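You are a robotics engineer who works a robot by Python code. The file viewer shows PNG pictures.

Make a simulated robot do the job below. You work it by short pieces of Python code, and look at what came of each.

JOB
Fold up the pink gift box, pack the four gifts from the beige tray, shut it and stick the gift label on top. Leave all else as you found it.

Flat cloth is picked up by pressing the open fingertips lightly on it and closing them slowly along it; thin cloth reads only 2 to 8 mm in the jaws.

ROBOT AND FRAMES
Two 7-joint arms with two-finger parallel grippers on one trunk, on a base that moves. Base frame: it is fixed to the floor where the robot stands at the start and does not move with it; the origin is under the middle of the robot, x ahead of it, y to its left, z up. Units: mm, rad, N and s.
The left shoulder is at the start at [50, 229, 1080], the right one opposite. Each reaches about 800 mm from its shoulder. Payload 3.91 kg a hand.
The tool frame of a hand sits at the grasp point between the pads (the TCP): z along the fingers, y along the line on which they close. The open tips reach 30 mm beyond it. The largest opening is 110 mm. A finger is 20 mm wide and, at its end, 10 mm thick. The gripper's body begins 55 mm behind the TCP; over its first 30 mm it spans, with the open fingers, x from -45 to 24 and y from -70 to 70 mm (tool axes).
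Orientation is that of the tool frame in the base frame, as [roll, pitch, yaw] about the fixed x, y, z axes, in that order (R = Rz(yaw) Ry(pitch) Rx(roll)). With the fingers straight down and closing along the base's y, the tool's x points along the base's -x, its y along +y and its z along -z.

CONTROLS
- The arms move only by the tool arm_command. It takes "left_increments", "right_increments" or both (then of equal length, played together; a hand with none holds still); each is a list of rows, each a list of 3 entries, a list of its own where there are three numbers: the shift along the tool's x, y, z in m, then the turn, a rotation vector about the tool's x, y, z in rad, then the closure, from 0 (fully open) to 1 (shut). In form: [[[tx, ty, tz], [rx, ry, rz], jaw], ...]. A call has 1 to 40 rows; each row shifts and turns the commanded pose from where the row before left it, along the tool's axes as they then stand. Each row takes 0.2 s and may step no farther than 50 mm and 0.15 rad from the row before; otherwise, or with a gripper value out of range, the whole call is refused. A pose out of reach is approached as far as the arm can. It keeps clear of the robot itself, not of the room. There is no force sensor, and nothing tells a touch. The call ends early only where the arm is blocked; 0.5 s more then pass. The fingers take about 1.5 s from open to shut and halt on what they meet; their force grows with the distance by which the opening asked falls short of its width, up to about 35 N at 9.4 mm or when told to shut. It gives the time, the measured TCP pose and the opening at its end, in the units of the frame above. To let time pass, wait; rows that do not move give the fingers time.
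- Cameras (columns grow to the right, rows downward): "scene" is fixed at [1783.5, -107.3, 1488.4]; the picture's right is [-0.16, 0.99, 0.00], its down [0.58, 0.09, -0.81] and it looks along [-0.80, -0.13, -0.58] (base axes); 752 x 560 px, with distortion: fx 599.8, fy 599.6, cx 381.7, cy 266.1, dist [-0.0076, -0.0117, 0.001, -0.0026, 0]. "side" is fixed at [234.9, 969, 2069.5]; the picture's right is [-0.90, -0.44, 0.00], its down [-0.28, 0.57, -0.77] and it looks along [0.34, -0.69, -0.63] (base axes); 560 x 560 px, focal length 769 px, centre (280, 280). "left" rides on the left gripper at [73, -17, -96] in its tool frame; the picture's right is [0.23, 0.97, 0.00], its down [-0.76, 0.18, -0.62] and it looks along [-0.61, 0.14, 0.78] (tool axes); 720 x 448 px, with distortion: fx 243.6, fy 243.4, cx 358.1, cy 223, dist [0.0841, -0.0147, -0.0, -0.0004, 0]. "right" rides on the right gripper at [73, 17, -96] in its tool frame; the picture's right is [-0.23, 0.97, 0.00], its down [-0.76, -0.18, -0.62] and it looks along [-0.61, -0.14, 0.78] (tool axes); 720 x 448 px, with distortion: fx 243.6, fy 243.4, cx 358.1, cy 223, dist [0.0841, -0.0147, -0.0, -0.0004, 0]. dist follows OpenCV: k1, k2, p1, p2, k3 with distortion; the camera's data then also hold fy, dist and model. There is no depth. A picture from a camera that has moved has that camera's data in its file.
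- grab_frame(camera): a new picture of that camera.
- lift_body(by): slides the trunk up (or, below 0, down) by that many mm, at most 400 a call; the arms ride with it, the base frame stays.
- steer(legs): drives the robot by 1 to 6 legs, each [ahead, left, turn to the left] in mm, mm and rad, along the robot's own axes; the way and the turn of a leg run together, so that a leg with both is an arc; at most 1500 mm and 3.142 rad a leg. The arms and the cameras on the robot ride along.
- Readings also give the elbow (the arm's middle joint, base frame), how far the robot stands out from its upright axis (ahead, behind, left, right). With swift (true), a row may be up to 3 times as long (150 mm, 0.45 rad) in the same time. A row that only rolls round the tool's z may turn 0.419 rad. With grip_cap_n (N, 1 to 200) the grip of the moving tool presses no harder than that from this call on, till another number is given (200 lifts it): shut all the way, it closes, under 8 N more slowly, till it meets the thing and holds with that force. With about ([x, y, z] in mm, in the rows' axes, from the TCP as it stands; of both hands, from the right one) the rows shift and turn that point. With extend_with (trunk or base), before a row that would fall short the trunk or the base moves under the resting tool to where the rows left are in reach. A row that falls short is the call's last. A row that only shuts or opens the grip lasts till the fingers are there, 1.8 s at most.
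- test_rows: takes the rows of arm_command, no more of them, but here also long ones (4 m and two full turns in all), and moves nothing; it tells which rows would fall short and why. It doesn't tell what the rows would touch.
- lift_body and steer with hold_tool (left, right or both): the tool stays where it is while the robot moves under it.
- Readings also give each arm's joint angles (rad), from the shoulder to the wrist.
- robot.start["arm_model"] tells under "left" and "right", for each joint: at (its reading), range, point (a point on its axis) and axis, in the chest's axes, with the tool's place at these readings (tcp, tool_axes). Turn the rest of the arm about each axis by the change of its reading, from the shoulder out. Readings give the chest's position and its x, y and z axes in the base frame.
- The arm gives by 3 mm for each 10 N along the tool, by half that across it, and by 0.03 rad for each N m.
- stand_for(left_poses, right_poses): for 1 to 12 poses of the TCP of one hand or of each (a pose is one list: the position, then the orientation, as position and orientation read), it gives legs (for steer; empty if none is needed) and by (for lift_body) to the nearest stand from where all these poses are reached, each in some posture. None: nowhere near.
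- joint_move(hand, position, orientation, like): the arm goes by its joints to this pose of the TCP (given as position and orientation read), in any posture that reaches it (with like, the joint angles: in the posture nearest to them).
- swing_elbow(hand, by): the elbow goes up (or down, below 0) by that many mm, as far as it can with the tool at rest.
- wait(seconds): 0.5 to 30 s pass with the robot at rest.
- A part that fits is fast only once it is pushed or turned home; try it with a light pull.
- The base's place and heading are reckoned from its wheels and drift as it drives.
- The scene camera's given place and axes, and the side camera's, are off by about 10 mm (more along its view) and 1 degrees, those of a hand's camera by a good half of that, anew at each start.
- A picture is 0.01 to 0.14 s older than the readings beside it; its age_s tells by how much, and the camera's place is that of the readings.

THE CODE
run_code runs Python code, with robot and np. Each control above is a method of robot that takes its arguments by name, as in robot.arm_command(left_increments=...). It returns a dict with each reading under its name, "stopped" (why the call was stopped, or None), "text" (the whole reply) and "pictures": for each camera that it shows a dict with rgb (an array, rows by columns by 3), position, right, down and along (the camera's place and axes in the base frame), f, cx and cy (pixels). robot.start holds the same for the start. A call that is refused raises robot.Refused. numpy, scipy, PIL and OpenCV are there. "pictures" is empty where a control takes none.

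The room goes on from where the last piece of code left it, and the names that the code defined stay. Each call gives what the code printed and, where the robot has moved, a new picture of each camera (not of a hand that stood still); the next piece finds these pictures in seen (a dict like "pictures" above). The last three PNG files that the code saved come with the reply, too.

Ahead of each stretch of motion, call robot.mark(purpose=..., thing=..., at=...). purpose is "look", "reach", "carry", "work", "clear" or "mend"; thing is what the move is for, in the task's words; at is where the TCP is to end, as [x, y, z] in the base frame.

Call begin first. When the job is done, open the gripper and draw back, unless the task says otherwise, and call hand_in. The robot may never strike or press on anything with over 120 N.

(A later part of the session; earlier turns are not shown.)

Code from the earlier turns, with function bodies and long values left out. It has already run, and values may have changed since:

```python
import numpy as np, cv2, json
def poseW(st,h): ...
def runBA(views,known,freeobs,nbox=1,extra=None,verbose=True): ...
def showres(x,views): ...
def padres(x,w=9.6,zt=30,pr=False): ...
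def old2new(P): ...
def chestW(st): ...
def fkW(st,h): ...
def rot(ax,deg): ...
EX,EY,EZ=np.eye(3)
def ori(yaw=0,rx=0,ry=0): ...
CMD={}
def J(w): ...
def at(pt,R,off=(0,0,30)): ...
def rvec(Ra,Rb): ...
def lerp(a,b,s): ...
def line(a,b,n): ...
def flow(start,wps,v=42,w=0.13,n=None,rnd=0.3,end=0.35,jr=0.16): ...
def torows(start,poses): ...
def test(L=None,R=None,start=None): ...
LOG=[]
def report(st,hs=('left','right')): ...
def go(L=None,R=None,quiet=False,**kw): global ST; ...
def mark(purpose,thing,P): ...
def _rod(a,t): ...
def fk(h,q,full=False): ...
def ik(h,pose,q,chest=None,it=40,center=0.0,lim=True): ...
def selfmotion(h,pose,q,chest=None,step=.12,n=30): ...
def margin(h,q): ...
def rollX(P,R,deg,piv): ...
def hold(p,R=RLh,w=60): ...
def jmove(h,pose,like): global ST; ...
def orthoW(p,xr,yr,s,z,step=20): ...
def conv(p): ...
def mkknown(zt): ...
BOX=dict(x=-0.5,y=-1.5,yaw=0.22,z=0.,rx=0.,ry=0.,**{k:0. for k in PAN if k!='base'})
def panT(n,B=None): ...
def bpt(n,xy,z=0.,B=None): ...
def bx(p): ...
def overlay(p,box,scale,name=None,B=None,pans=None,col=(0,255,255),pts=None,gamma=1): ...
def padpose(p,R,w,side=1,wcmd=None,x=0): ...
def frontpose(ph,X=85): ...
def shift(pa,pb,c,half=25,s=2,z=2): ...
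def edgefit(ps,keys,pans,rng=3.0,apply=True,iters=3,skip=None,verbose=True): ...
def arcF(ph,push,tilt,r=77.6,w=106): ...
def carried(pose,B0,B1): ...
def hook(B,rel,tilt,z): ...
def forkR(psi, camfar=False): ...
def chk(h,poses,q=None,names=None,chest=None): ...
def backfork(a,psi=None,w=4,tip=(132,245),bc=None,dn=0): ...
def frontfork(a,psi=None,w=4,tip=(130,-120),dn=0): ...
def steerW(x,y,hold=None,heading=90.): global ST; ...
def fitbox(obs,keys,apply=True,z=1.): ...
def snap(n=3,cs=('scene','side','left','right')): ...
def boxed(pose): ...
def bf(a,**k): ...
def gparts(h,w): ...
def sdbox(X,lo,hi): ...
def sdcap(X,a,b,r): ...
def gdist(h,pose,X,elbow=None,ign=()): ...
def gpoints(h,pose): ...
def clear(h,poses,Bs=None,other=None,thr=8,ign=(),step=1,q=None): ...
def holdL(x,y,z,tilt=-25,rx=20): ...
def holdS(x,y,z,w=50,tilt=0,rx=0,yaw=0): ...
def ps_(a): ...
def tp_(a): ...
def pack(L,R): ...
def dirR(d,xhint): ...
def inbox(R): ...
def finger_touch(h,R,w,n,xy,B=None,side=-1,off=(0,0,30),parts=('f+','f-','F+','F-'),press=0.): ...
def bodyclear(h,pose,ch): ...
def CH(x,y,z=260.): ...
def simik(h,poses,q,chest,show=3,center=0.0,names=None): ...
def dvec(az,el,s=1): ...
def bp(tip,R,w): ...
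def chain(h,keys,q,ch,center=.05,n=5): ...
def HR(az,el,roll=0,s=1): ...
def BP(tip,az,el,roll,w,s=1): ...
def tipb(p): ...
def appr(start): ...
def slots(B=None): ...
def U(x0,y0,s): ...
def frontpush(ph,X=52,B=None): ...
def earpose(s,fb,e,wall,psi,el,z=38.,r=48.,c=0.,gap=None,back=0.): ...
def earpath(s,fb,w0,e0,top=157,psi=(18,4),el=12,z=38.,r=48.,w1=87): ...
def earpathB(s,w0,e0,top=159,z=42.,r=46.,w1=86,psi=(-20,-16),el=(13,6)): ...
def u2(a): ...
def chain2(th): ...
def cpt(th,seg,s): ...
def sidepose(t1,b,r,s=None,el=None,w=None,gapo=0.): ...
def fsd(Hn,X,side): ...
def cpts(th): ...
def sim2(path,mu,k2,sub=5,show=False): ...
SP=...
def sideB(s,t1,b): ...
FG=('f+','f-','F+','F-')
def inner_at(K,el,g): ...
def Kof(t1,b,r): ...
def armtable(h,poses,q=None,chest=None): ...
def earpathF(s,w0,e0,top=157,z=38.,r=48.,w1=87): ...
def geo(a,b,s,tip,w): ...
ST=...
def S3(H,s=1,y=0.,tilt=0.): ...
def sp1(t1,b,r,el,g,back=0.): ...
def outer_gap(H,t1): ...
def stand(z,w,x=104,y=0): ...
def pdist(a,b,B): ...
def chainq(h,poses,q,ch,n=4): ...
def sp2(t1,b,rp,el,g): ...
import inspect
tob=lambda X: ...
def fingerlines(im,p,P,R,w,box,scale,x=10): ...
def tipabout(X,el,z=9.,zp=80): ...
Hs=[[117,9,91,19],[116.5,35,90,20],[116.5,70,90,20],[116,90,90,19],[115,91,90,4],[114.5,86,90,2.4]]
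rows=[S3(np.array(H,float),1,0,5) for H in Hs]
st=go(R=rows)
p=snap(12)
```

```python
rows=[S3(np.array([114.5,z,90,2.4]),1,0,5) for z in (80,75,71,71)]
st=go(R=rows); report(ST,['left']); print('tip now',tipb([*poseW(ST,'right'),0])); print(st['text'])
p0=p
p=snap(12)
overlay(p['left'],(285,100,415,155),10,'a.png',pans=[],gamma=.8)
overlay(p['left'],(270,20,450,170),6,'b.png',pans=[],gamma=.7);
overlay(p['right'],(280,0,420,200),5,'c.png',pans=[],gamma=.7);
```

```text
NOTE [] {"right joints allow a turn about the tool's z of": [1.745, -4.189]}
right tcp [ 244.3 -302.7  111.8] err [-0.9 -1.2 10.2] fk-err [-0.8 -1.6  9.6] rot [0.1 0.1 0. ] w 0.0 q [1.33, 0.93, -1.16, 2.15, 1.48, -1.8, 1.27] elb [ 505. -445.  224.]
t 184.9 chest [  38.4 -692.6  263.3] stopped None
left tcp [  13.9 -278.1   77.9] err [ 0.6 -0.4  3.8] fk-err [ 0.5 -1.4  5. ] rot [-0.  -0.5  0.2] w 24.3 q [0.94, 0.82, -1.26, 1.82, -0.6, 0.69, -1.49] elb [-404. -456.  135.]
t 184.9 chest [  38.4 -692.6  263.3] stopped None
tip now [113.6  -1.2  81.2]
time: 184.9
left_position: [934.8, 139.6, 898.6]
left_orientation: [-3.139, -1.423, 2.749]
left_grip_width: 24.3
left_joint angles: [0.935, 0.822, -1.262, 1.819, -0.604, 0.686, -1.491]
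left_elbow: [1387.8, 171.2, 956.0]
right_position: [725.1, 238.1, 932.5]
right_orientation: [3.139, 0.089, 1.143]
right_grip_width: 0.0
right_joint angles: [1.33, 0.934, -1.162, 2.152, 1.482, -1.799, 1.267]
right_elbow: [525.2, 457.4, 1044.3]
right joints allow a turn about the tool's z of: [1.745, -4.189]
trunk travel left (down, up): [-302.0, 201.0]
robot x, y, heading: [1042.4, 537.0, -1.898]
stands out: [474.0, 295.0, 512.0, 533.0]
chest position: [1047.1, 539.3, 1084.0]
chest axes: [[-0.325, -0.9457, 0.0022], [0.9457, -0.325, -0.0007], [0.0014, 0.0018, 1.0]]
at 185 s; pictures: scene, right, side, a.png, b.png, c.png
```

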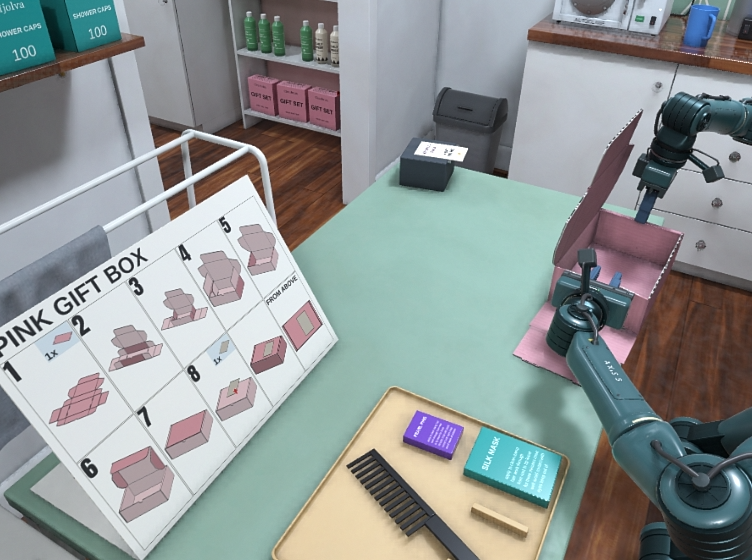

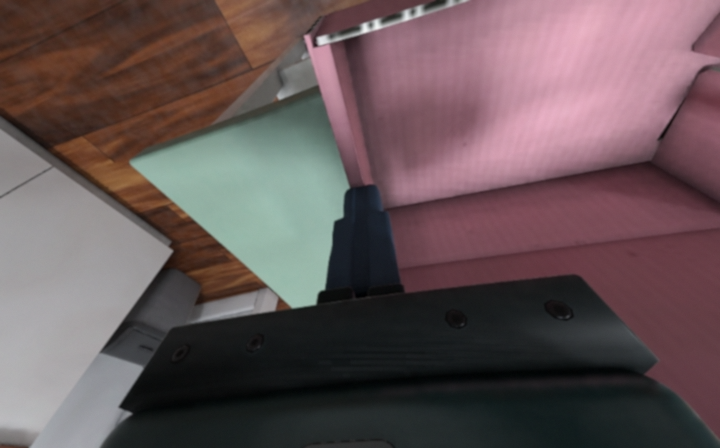

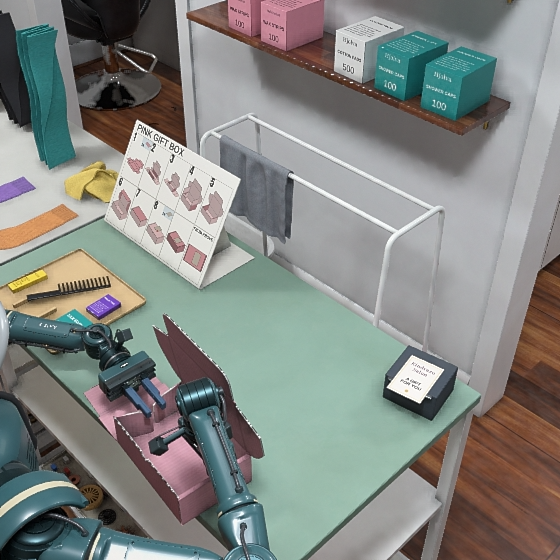

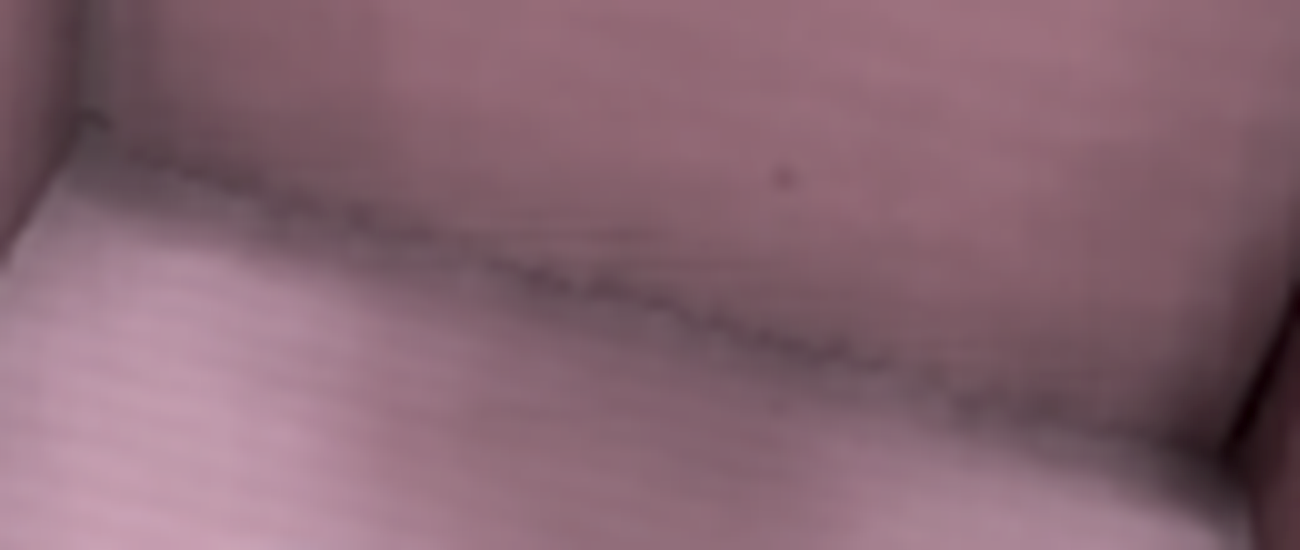

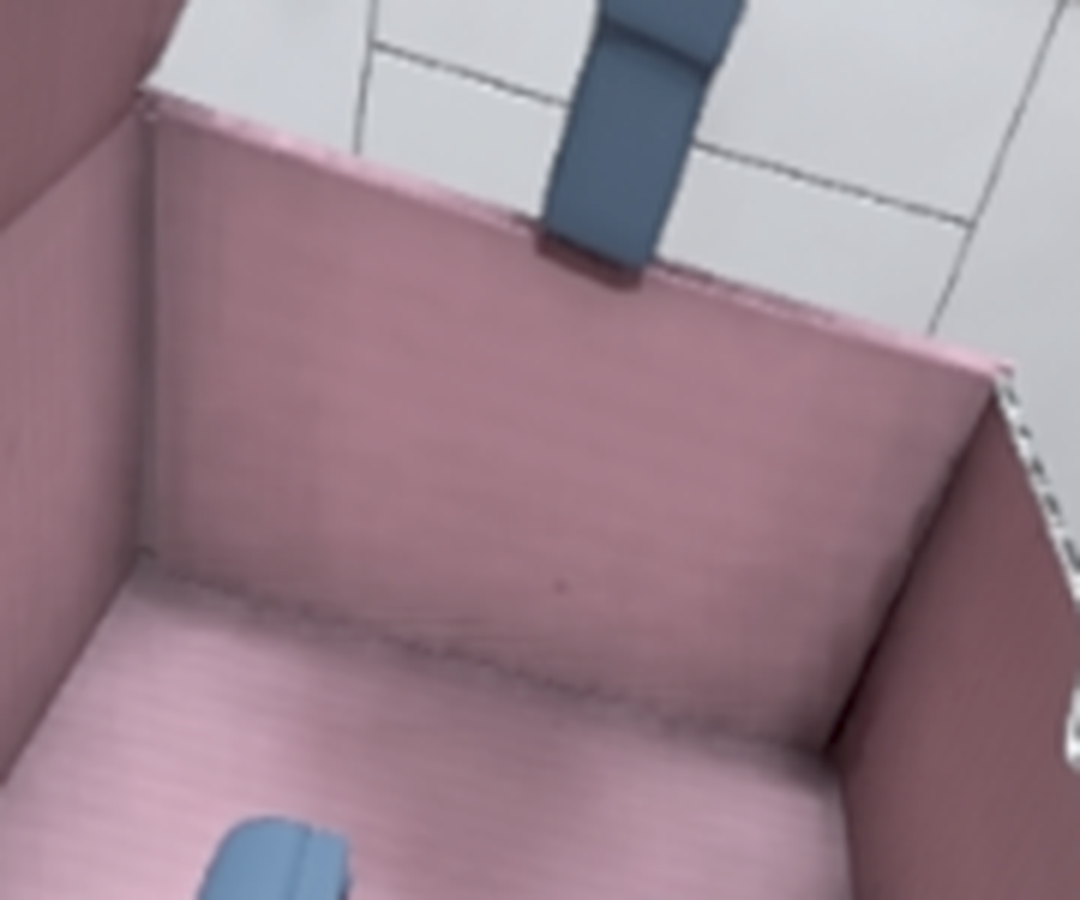

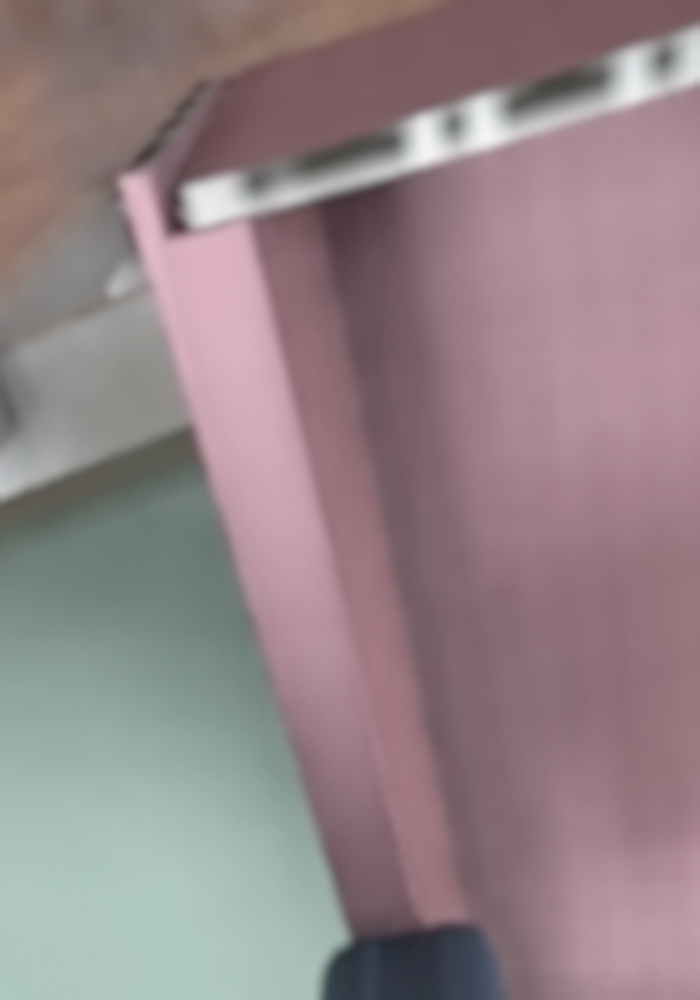

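```python
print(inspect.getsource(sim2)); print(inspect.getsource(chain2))
print([np.round(h,1).tolist() for h in SP])
names=[k for k,v in globals().items() if isinstance(v,list) and len(v)>2 and all(isinstance(x,(np.ndarray,list,tuple)) and len(x)==4 for x in v)]
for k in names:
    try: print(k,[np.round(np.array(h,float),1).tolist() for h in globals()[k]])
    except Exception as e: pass
for c,s in LOG[-18:]:
    r=c['right']; t=tipb(r); Rb,_=panT('base'); d=Rb.T@r[1][:,2]
    print(s['time'],t.round(1),'el',round(np.degrees(np.arctan2(-d[2],-d[0])),1),'w',round(110*(1-r[2]),1),'| L',tipb(c['left']).round(1))
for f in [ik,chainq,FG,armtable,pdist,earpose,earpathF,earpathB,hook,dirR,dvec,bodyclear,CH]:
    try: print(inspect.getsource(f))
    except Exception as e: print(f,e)
```

```text
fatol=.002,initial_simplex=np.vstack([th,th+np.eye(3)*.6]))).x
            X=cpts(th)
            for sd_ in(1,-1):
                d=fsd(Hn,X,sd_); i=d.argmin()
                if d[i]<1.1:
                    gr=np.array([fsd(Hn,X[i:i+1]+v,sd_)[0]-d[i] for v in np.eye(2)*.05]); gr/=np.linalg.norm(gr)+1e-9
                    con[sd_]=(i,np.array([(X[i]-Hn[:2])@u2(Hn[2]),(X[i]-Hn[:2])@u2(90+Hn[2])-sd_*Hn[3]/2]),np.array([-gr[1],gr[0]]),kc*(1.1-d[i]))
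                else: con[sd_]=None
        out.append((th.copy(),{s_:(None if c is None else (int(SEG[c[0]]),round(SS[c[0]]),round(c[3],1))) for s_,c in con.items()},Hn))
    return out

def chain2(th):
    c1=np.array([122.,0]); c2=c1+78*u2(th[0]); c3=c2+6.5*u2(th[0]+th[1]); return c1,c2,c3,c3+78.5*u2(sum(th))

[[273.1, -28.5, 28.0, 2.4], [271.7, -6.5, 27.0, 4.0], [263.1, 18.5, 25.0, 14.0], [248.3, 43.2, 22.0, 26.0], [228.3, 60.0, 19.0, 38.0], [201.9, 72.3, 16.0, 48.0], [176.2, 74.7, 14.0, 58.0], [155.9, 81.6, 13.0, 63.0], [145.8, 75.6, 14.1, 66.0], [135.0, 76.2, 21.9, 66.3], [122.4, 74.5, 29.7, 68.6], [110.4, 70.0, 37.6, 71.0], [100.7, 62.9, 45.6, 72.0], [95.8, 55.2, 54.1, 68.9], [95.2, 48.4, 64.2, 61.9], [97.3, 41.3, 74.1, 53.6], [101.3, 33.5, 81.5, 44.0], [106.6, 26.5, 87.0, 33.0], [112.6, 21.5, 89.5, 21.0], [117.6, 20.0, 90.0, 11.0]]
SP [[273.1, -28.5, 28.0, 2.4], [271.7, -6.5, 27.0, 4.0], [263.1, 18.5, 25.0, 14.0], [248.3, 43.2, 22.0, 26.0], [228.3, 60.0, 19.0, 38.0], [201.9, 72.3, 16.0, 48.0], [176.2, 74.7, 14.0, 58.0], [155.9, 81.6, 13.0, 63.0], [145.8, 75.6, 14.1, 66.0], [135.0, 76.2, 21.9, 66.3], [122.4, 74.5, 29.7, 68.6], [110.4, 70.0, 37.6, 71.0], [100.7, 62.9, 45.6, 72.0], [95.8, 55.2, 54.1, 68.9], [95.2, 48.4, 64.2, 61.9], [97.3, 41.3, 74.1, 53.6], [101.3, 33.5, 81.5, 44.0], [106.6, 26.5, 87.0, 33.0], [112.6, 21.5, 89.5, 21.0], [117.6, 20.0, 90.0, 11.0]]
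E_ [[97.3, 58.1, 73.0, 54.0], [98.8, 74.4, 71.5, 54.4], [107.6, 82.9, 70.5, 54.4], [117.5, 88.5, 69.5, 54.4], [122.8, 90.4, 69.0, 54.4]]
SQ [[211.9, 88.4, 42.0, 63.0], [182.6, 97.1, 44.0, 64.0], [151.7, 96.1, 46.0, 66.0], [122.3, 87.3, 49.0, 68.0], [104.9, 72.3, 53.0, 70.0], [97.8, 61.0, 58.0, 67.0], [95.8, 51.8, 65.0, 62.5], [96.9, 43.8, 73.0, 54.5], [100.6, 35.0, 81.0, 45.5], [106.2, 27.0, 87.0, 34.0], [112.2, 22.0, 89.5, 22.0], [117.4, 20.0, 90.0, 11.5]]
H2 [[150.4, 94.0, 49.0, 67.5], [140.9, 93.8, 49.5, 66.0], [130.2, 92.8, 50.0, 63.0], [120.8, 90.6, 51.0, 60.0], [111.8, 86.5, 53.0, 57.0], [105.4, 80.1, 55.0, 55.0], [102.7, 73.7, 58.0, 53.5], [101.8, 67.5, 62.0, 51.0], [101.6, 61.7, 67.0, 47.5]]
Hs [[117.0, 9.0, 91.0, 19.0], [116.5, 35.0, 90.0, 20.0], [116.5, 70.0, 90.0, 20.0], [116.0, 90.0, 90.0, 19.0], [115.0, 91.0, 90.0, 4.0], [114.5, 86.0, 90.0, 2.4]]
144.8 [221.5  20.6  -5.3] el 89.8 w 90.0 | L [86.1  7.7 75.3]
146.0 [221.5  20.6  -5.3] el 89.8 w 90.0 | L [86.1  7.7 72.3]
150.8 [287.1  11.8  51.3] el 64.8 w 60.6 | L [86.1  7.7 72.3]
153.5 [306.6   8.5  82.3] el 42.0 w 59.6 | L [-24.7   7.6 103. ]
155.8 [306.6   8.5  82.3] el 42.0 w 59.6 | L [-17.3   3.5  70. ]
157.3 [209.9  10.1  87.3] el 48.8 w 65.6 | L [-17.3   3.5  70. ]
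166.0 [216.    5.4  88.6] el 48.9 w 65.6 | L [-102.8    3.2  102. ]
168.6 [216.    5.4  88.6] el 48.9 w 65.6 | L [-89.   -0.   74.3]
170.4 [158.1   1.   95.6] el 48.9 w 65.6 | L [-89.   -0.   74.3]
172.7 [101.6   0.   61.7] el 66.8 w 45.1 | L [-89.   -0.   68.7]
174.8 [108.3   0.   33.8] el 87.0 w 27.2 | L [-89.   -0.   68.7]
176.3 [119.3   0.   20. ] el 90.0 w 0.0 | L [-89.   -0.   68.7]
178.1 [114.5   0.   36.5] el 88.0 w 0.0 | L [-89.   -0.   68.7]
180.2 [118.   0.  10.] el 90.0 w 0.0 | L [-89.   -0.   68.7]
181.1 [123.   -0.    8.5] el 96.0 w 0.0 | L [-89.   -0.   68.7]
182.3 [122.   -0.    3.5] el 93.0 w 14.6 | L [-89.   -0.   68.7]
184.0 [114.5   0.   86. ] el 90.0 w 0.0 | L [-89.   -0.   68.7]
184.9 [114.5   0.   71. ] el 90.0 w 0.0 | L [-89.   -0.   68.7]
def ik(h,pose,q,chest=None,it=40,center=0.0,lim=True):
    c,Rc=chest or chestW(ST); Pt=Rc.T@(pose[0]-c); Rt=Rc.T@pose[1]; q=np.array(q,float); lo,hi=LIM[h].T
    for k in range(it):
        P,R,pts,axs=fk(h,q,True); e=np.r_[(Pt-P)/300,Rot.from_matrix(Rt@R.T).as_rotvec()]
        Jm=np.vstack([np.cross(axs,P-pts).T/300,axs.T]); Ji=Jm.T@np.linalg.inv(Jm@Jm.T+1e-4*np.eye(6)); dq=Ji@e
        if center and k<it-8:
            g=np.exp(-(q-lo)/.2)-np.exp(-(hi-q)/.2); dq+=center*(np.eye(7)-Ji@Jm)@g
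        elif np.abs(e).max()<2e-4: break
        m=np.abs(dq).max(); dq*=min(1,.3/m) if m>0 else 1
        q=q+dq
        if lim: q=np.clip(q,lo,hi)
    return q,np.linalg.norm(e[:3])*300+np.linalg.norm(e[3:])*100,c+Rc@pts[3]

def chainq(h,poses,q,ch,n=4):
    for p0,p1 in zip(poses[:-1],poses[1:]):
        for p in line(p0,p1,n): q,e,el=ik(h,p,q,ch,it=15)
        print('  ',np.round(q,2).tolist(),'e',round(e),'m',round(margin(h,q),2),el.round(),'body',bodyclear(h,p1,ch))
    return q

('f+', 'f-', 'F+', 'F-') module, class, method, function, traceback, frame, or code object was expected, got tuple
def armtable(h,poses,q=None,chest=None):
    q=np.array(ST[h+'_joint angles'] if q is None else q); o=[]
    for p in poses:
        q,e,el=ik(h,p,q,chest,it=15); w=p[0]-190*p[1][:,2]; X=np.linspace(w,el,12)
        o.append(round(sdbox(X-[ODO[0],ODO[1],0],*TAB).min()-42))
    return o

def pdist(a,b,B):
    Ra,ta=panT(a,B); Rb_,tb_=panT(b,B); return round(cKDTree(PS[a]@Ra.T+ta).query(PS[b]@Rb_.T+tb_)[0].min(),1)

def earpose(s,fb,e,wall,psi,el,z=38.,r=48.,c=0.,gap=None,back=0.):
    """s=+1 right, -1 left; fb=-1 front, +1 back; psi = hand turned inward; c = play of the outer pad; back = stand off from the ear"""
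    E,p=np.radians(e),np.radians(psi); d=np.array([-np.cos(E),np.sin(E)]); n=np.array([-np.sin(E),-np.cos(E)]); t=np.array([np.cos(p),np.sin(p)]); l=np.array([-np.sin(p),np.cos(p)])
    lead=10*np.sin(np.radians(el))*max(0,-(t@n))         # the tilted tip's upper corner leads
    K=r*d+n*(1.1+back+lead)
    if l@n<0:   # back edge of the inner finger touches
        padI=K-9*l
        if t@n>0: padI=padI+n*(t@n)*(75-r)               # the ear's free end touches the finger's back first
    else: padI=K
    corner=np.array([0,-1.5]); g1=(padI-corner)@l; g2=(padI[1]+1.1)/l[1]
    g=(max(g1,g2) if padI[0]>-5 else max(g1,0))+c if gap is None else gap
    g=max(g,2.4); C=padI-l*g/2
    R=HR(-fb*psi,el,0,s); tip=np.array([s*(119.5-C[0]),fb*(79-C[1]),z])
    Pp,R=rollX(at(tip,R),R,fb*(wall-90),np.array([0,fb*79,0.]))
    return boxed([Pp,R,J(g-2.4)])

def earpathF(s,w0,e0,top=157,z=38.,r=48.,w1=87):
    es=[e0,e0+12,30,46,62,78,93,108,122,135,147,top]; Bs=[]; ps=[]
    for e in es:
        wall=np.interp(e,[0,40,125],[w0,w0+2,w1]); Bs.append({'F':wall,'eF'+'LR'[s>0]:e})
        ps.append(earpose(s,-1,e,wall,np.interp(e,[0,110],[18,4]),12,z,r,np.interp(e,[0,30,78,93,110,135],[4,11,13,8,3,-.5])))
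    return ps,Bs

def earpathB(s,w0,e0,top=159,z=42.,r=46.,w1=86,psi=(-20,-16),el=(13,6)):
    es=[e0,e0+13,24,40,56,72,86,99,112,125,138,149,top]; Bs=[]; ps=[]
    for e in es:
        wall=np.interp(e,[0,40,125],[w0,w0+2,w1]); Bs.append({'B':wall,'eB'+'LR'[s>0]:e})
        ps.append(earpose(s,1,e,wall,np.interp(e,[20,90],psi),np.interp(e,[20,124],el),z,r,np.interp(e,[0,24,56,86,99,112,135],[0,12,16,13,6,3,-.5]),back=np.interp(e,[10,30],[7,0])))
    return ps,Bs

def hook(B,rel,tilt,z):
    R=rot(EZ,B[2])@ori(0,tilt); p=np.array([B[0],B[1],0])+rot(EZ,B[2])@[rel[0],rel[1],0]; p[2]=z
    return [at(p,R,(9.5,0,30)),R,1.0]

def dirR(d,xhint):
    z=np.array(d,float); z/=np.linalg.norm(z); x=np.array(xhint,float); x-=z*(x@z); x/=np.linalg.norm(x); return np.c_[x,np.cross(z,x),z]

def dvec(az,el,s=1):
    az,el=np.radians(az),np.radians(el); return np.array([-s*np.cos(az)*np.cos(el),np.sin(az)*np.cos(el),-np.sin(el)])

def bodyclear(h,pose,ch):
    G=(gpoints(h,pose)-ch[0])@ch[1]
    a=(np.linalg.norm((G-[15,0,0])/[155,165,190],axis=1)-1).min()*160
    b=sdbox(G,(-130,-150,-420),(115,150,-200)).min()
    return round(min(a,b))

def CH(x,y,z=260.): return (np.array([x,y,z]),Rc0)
at 185 s; pictures: none, as the robot has not moved
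```

```python
BOX.update(oR=90,sR=90,iR=90)
p=snap(6)
B=dict(BOX,x=129.7)
overlay(p['scene'],(500,90,720,400),3.5,'a.png',B=B,gamma=.8)
overlay(p['side'],(70,300,290,530),4.5,'b.png',B=B,gamma=.8)
overlay(p['right'],(200,0,720,300),2,'c.png',B=B,gamma=.7);
```

```text
at 185 s; pictures: a.png, b.png, c.png
```

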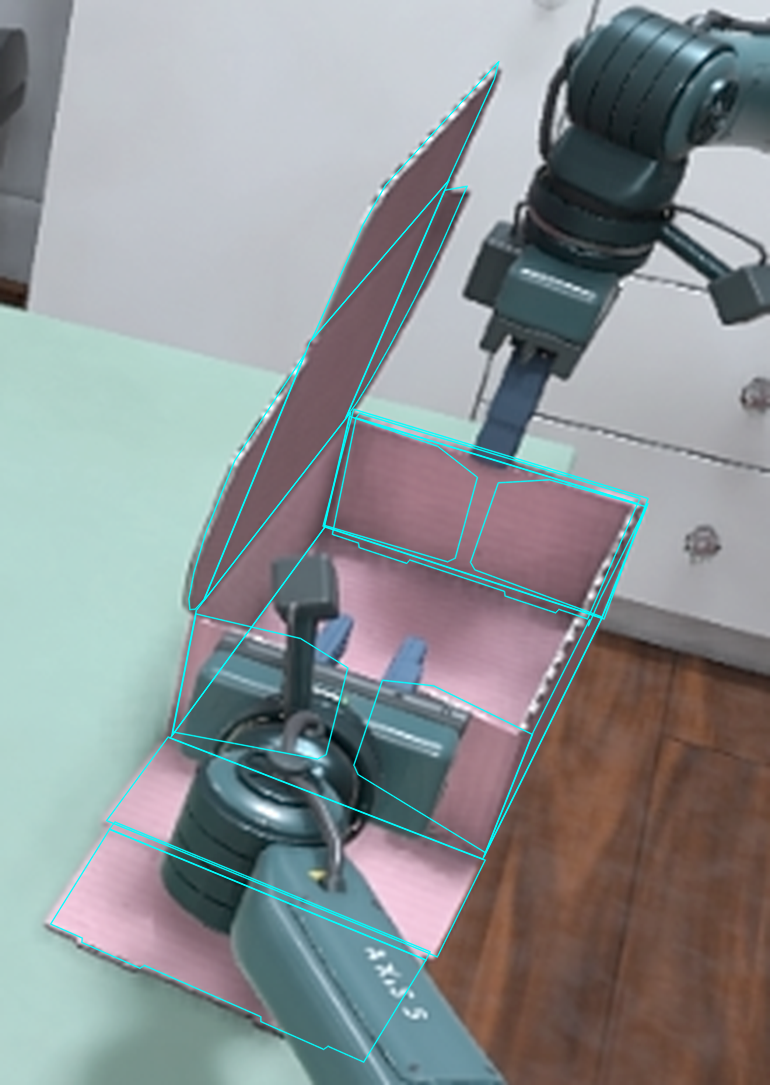

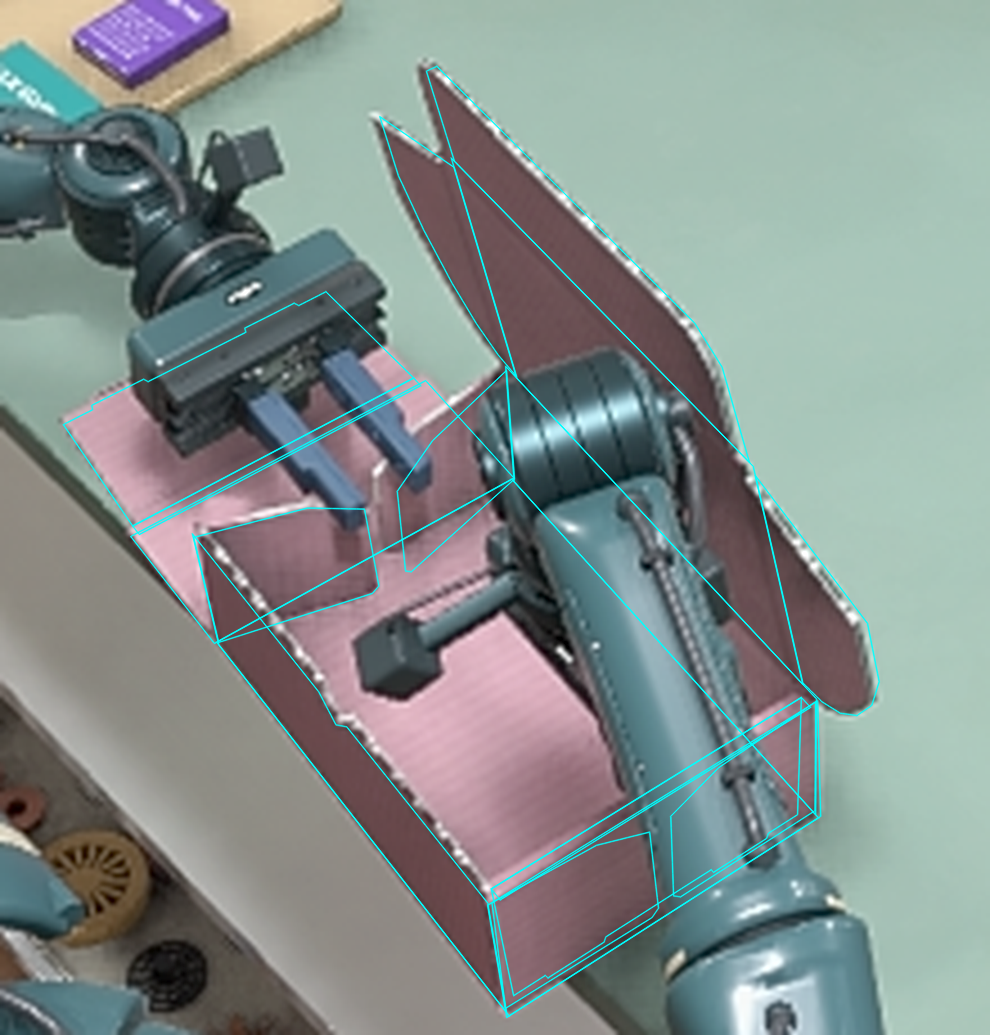

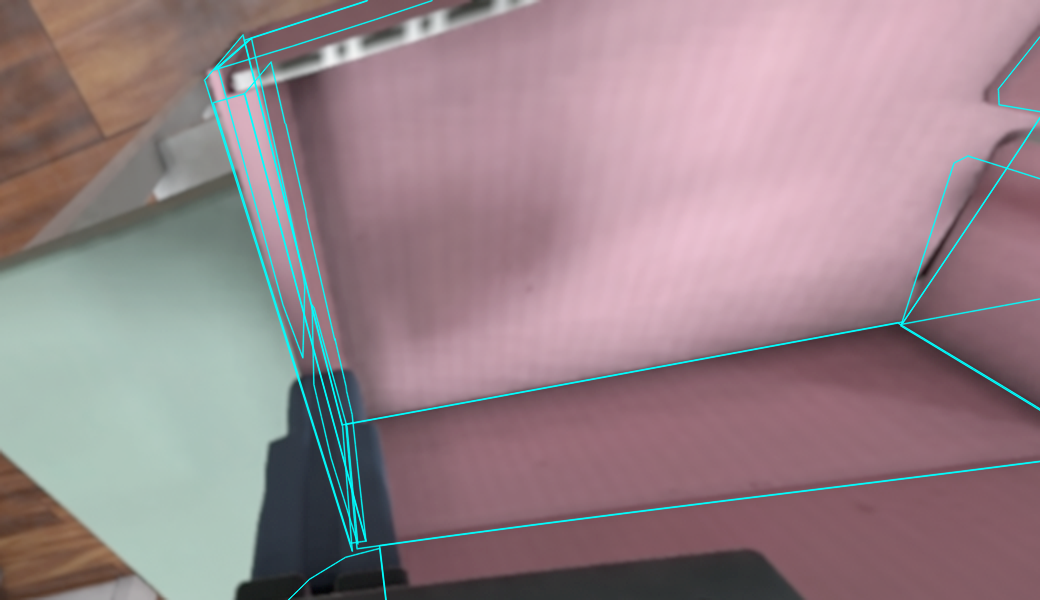

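```python
BOX.update(x=129.0,eBL=92,eFL=103)
B0=dict(BOX)
def withB(B,f):
    old=dict(BOX); BOX.update(B)
    try: return f()
    finally: BOX.clear(); BOX.update(old)
def pinchF(z,w,x=25,y=-79.,el=80): return bp((x,y,z),HR(0,el,-180,1),w)
BN=dict(B0,x=135.,y=-240.,yaw=0.,F=90,B=84.5,eBL=90,eFL=91)
up=S3(np.array([113,100,90,8.]),1,-8,5)
RA=flow(CMD['right'],[up,pinchF(100,26,x=38,y=-80.5),pinchF(38,26,y=-80)],w=.2)
print(len(RA)); 
qR=clear('right',RA,other=[CMD['left']],thr=6); test(R=RA)
RN=withB(BN,lambda:pinchF(38,0)); qR=chainq('right',[RA[-1],RN],qR,chestW(ST))
SL=[[300,22,30,2.4],[262,24,30,2.4],[252,42,30,12],[236,62,32,28],[214,80,36,48],[184,93,42,62],[150.4,94,49,67.5],[140.9,93.8,49.5,66],[130.2,92.8,50,63],[120.8,90.6,51,60],[111.8,86.5,53,57],[105.4,80.1,55,55],[102.7,73.7,58,53.5],[101.8,67.5,62,51],[101.6,61.7,67,47.5],sp2(90,120,39,72,42.5),sp2(90,135,46,80,41),sp2(90,147,58,86,40),sp2(90,156,69,89,37),[117,12,92,11]]
SL=[np.array(h,float) for h in SL]
for H in SL[-5:]: print(H.round(1),outer_gap(H,90))
LS=withB(BN,lambda:[S3(H,-1,0,7) for H in SL])
back=withB(B0,lambda:[stand(92,25,100,0),BP((215,0,105),2,20,-40,10,-1)])
qL=chainq('left',[CMD['left']]+back+LS,ST['left_joint angles'],chestW(ST))
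print(armtable('left',LS,q=qL))
```

```text
12
right clearance: ok | q [1.2, 0.79, -1.21, 2.32, 1.44, -1.64, -0.0] [ 473. -422.  187.]
TEST 20 rows: every row is in reach
   [1.22, 0.79, -1.2, 2.13, 1.47, -1.63, -0.28] e 0 m 0.38 [ 474. -421.  192.] body 181
[102.3  56.1  72.   42.5] (np.float64(-0.6), 50)
[102.9  45.2  80.   41. ] (np.float64(-0.0), 42)
[103.2  30.4  86.   40. ] (np.float64(0.1), 29)
[105.1  16.4  89.   37. ] (np.float64(0.5), 16)
[117.  12.  92.  11.] (np.float64(-0.6), 12)
   [0.97, 0.86, -1.25, 1.84, -0.59, 0.72, -1.45] e 0 m 0.67 [-414. -461.  147.] body 223
   [0.97, 1.09, -1.07, 1.81, -0.69, 1.03, -2.03] e 0 m 0.71 [-457. -506.  181.] body 257
   [0.67, 1.09, -0.8, 1.65, -0.94, 1.14, -3.0] e 6 m 0.0 [-459. -535.  150.] body 266
   [0.66, 1.02, -0.78, 1.71, -1.04, 1.09, -2.94] e 0 m 0.06 [-447. -525.  134.] body 249
   [0.7, 1.02, -0.78, 1.75, -1.05, 1.09, -2.88] e 0 m 0.12 [-447. -519.  138.] body 249
   [0.77, 1.0, -0.8, 1.8, -1.11, 1.09, -2.75] e 0 m 0.25 [-444. -508.  144.] body 248
   [0.87, 0.96, -0.85, 1.86, -1.22, 1.1, -2.58] e 0 m 0.42 [-437. -490.  152.] body 231
   [1.0, 0.88, -0.92, 1.9, -1.37, 1.15, -2.37] e 0 m 0.61 [-420. -460.  161.] body 210
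   [1.12, 0.76, -1.01, 1.91, -1.52, 1.22, -2.17] e 0 m 0.6 [-393. -427.  170.] body 192
   [1.13, 0.74, -1.03, 1.91, -1.54, 1.23, -2.14] e 0 m 0.6 [-386. -421.  170.] body 189
   [1.14, 0.7, -1.04, 1.9, -1.57, 1.23, -2.11] e 0 m 0.61 [-379. -414.  170.] body 186
   [1.15, 0.67, -1.06, 1.9, -1.6, 1.24, -2.08] e 0 m 0.62 [-370. -407.  170.] body 183
   [1.18, 0.64, -1.09, 1.89, -1.63, 1.26, -2.05] e 0 m 0.62 [-361. -400.  172.] body 180
   [1.19, 0.6, -1.11, 1.88, -1.67, 1.27, -2.02] e 0 m 0.63 [-353. -394.  173.] body 177
   [1.21, 0.58, -1.14, 1.87, -1.7, 1.31, -1.98] e 0 m 0.64 [-345. -388.  176.] body 175
   [1.24, 0.54, -1.18, 1.85, -1.73, 1.35, -1.95] e 0 m 0.65 [-335. -381.  182.] body 174
   [1.28, 0.5, -1.22, 1.83, -1.76, 1.42, -1.91] e 0 m 0.59 [-323. -372.  189.] body 172
   [1.31, 0.46, -1.26, 1.81, -1.78, 1.48, -1.87] e 0 m 0.53 [-311. -364.  196.] body 171
   [1.35, 0.38, -1.32, 1.76, -1.82, 1.57, -1.82] e 0 m 0.44 [-288. -354.  205.] body 172
   [1.37, 0.32, -1.38, 1.71, -1.85, 1.63, -1.8] e 0 m 0.38 [-270. -348.  208.] body 176
   [1.37, 0.29, -1.42, 1.69, -1.87, 1.64, -1.79] e 0 m 0.36 [-262. -346.  205.] body 179
   [1.37, 0.3, -1.44, 1.69, -1.88, 1.67, -1.78] e 0 m 0.33 [-263. -346.  207.] body 180
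[90, 92, 110, 130, 149, 162, 163, 161, 158, 157, 156, 156, 158, 162, 168, 174, 182, 185, 182, 184]
at 185 s; pictures: scene, side
```

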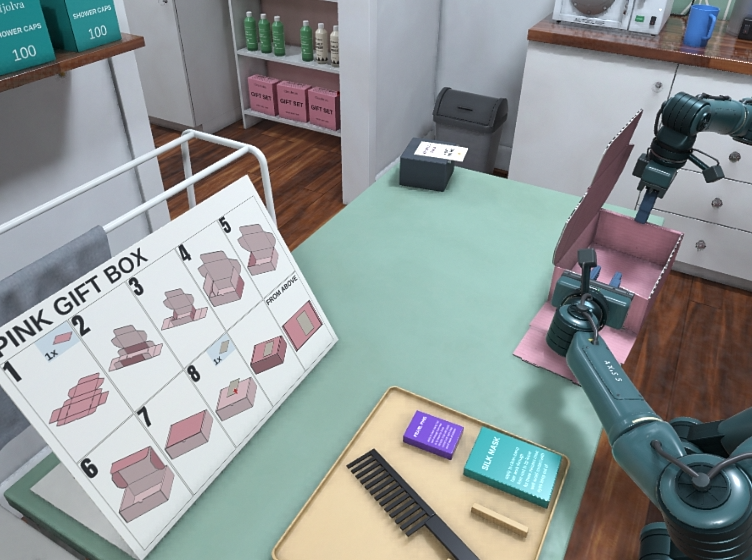

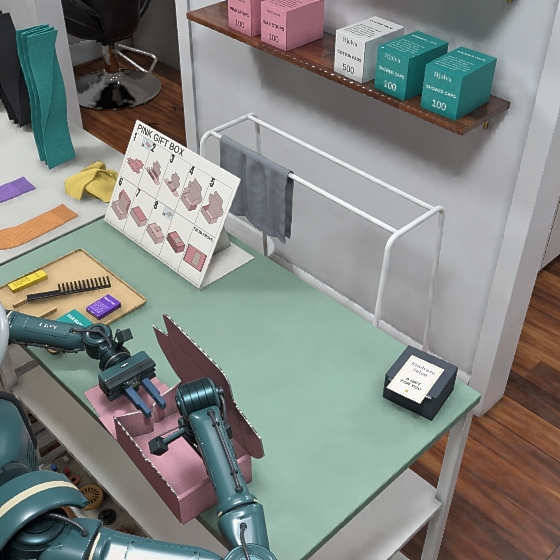

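```python
RA=flow(CMD['right'],[up,pinchF(100,26,x=38,y=-80.5),pinchF(38,24,y=-80)],w=.14)
g=pinchF(38,0,y=-80)
mark('reach','front wall of the pink gift box',g[0])
go(R=RA+[g]); report(ST,['left'])
p=snap(8)
overlay(p['left'],(270,20,450,170),6,'a.png',pans=[],gamma=.7);
```

```text
NOTE [] {"right joints allow a turn about the tool's z of": [2.967, -2.967]}
right tcp [ 151.  -371.8   66.6] err [-0.4 -1.3 -1.6] fk-err [-0.1  0.2 -1.1] rot [-0.4  0.  -0.3] w 2.5 q [1.23, 0.79, -1.24, 2.32, 1.45, -1.62, 0.01] elb [ 475. -420.  190.]
t 189.0 chest [  39.2 -690.   262.8] stopped None
left tcp [  14.2 -278.3   77.9] err [ 0.8 -0.5  3.8] fk-err [ 0.9 -0.2  4.4] rot [-0.2 -0.5  0. ] w 24.3 q [0.94, 0.82, -1.26, 1.82, -0.6, 0.69, -1.49] elb [-404. -456.  135.]
t 189.0 chest [  39.2 -690.   262.8] stopped None
at 189 s; pictures: scene, right, side, a.png
```

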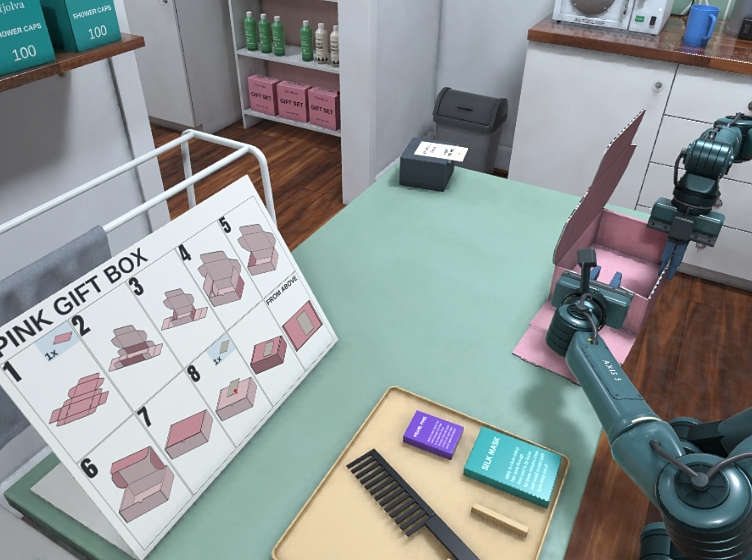

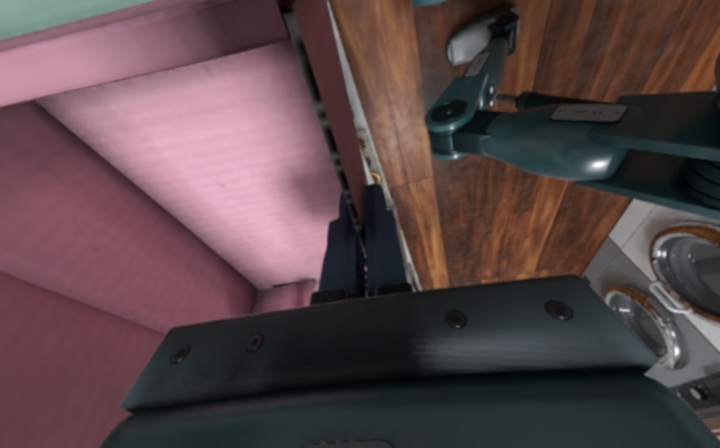

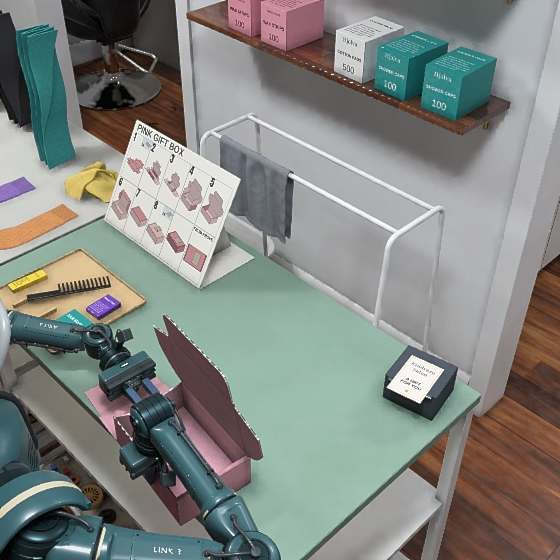

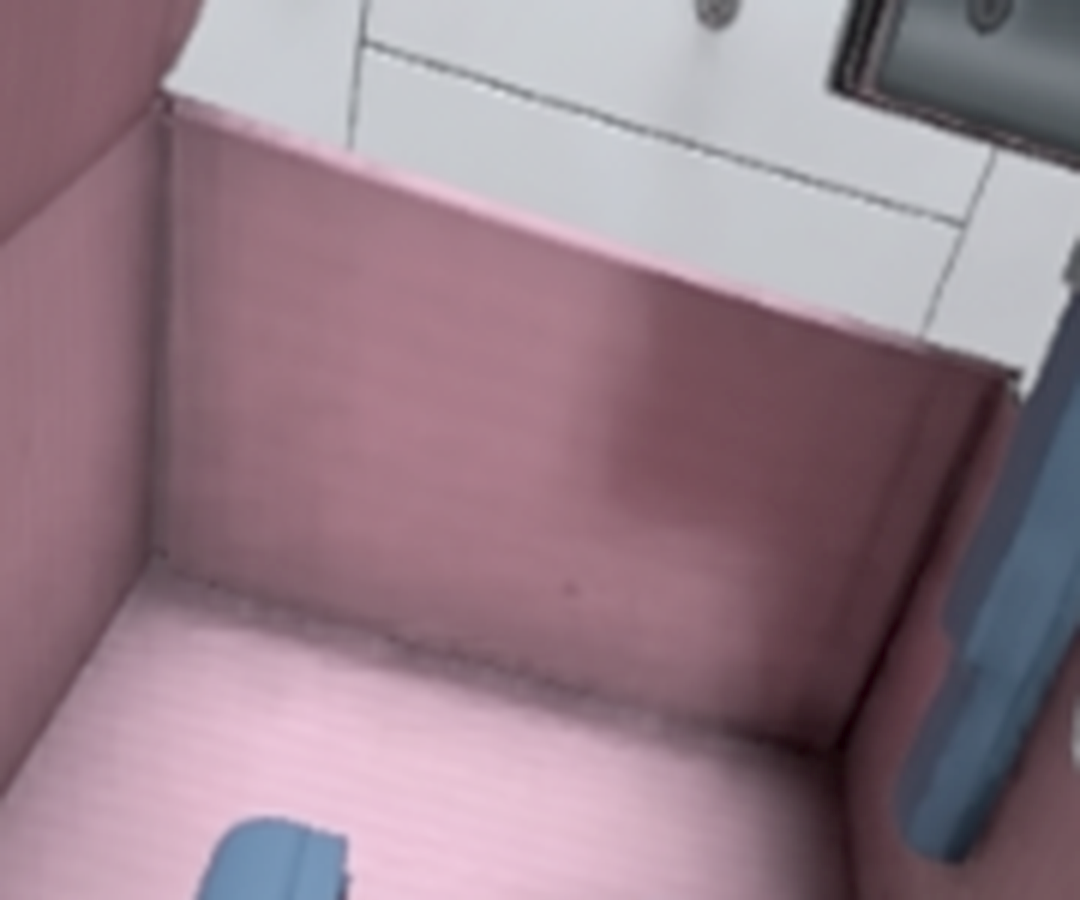

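```python
def SL3(H,roll=-90,y=0.,tilt=7.):
    R=rot(EX,tilt)@HR(0,H[2],roll,-1); return bp((-H[0],y,H[1]),R,max(H[3]-2.4,0))
BOX.update(y=-289.5,F=90)
B0=dict(BOX)
BL=dict(BN,z=35,ry=5)
wait=withB(BN,lambda:SL3([314,24,30,2.4],-50))
over=withB(BN,lambda:SL3([305,88,26,4],-45))
LA=flow(CMD['left'],[stand(93,25,98,0),BP((200,12,108),2,17,-22,12,-1),over,wait],v=46,w=.14)
RN=withB(BN,lambda:pinchF(38,0,y=-79))
Rl=withB(dict(BL,rx=4),lambda:pinchF(38,0,y=-79)); Rl[0][2]+=5
mid=lerp(CMD['right'],Rl,.3); mid[0][2]=CMD['right'][0][2]+22
RB=flow(CMD['right'],[mid,Rl],v=16,w=.05)
k=len(LA)-3
RBB=[CMD['right']]*k+RB
print(len(LA),len(RB),[tipb(p).round().tolist() for p in LA])
clear('left',LA,thr=8); test(L=LA,R=RBB)
# tray clearance
G=np.vstack([gpoints('left',p) for p in LA]); m=G[:,0]<-285; print('lowest over tray',G[m,2].min() if m.any() else None,'lowest',G[:,2].min())
```

```text
11 6 [[-96.0, 0.0, 89.0], [-126.0, 3.0, 97.0], [-158.0, 7.0, 102.0], [-189.0, 10.0, 105.0], [-216.0, 13.0, 104.0], [-241.0, 15.0, 100.0], [-265.0, 17.0, 95.0], [-290.0, 20.0, 90.0], [-305.0, 20.0, 67.0], [-309.0, 20.0, 39.0], [-311.0, 20.0, 24.0]]
left clearance: ok | q [0.86, 1.18, -1.07, 1.64, -0.78, 1.08, -2.47] [-470. -532.  183.]
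TEST 14 rows: every row is in reach
lowest over tray 14.963465208004841 lowest 11.6549780358671
at 189 s; pictures: scene, side
```

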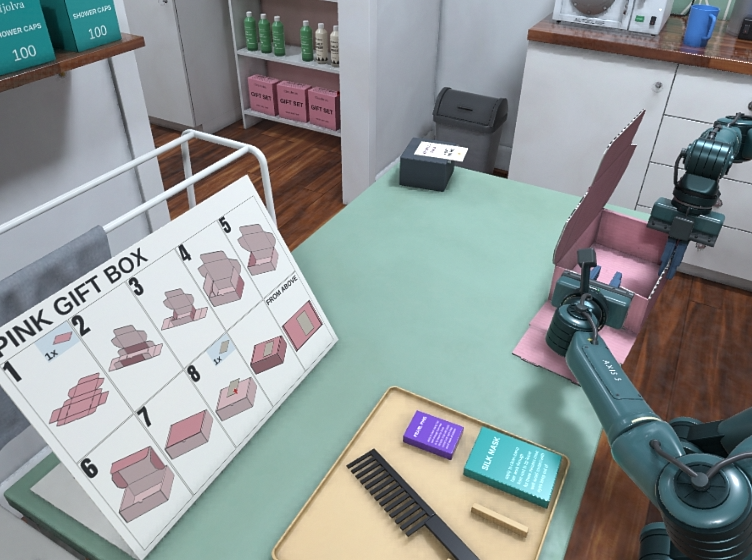

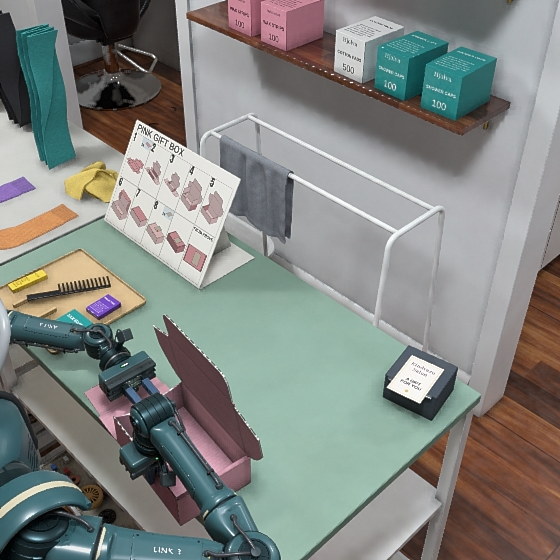

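```python
BN.update(x=143.)
BL=dict(BN,z=44,ry=5)
wait=withB(BN,lambda:SL3([312,34,33,2.4],-50))
over=withB(BN,lambda:SL3([308,92,27,4],-45))
LA=flow(CMD['left'],[stand(93,25,98,0),BP((200,12,108),2,17,-22,12,-1),over,wait],v=46,w=.14)
RN=withB(BN,lambda:pinchF(38,0,y=-79))
Rl=withB(dict(BL,rx=4),lambda:pinchF(38,0,y=-79)); Rl[0][2]+=5
mid=lerp(CMD['right'],Rl,.3); mid[0][2]=CMD['right'][0][2]+24
RB=flow(CMD['right'],[mid,Rl],v=18,w=.05)
k=len(LA)-2
RBB=[CMD['right']]*k+RB
G=np.vstack([gpoints('left',p) for p in LA]); m=G[:,0]<-285; lo=G[m,2].min() if m.any() else 99; print('lowest over tray',lo,'lowest',G[:,2].min())
assert lo>35
mark('carry','pink gift box',Rl[0])
go(L=LA,R=RBB)
p=snap(5)
B=dict(BL,F=86,B=84.5)
overlay(p['scene'],(440,60,720,400),3.2,'a.png',B=B,gamma=.8)
overlay(p['side'],(50,270,310,520),4,'b.png',B=B,gamma=.8)
overlay(p['left'],(0,0,720,448),1.6,'c.png',B=B,gamma=.8);
```

```text
lowest over tray 37.89938563492411 lowest 22.263615671587743
NOTE [] {"left joints allow a turn about the tool's z of": [0.698, -5.585], "right joints allow a turn about the tool's z of": [3.316, -2.618]}
left tcp [-194.2 -242.4   50.2] err [-0.  -0.4 -0.7] fk-err [-0.7  0.5 -0.6] rot [-0.1  0.2 -0.2] w 0.1 q [0.91, 1.18, -1.08, 1.7, -0.86, 1.07, -2.36] elb [-469. -530.  189.]
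right tcp [ 179.7 -323.   109. ] err [0.7 0.3 0. ] fk-err [ 0.1  1.7 -0.8] rot [-0.  -0.1 -0.1] w 2.7 q [1.27, 0.89, -1.12, 2.22, 1.56, -1.58, -0.3] elb [ 501. -439.  209.]
t 192.2 chest [  39.4 -689.4  262.4] stopped None
at 192 s; pictures: scene, right, left, side, a.png, b.png, c.png
```

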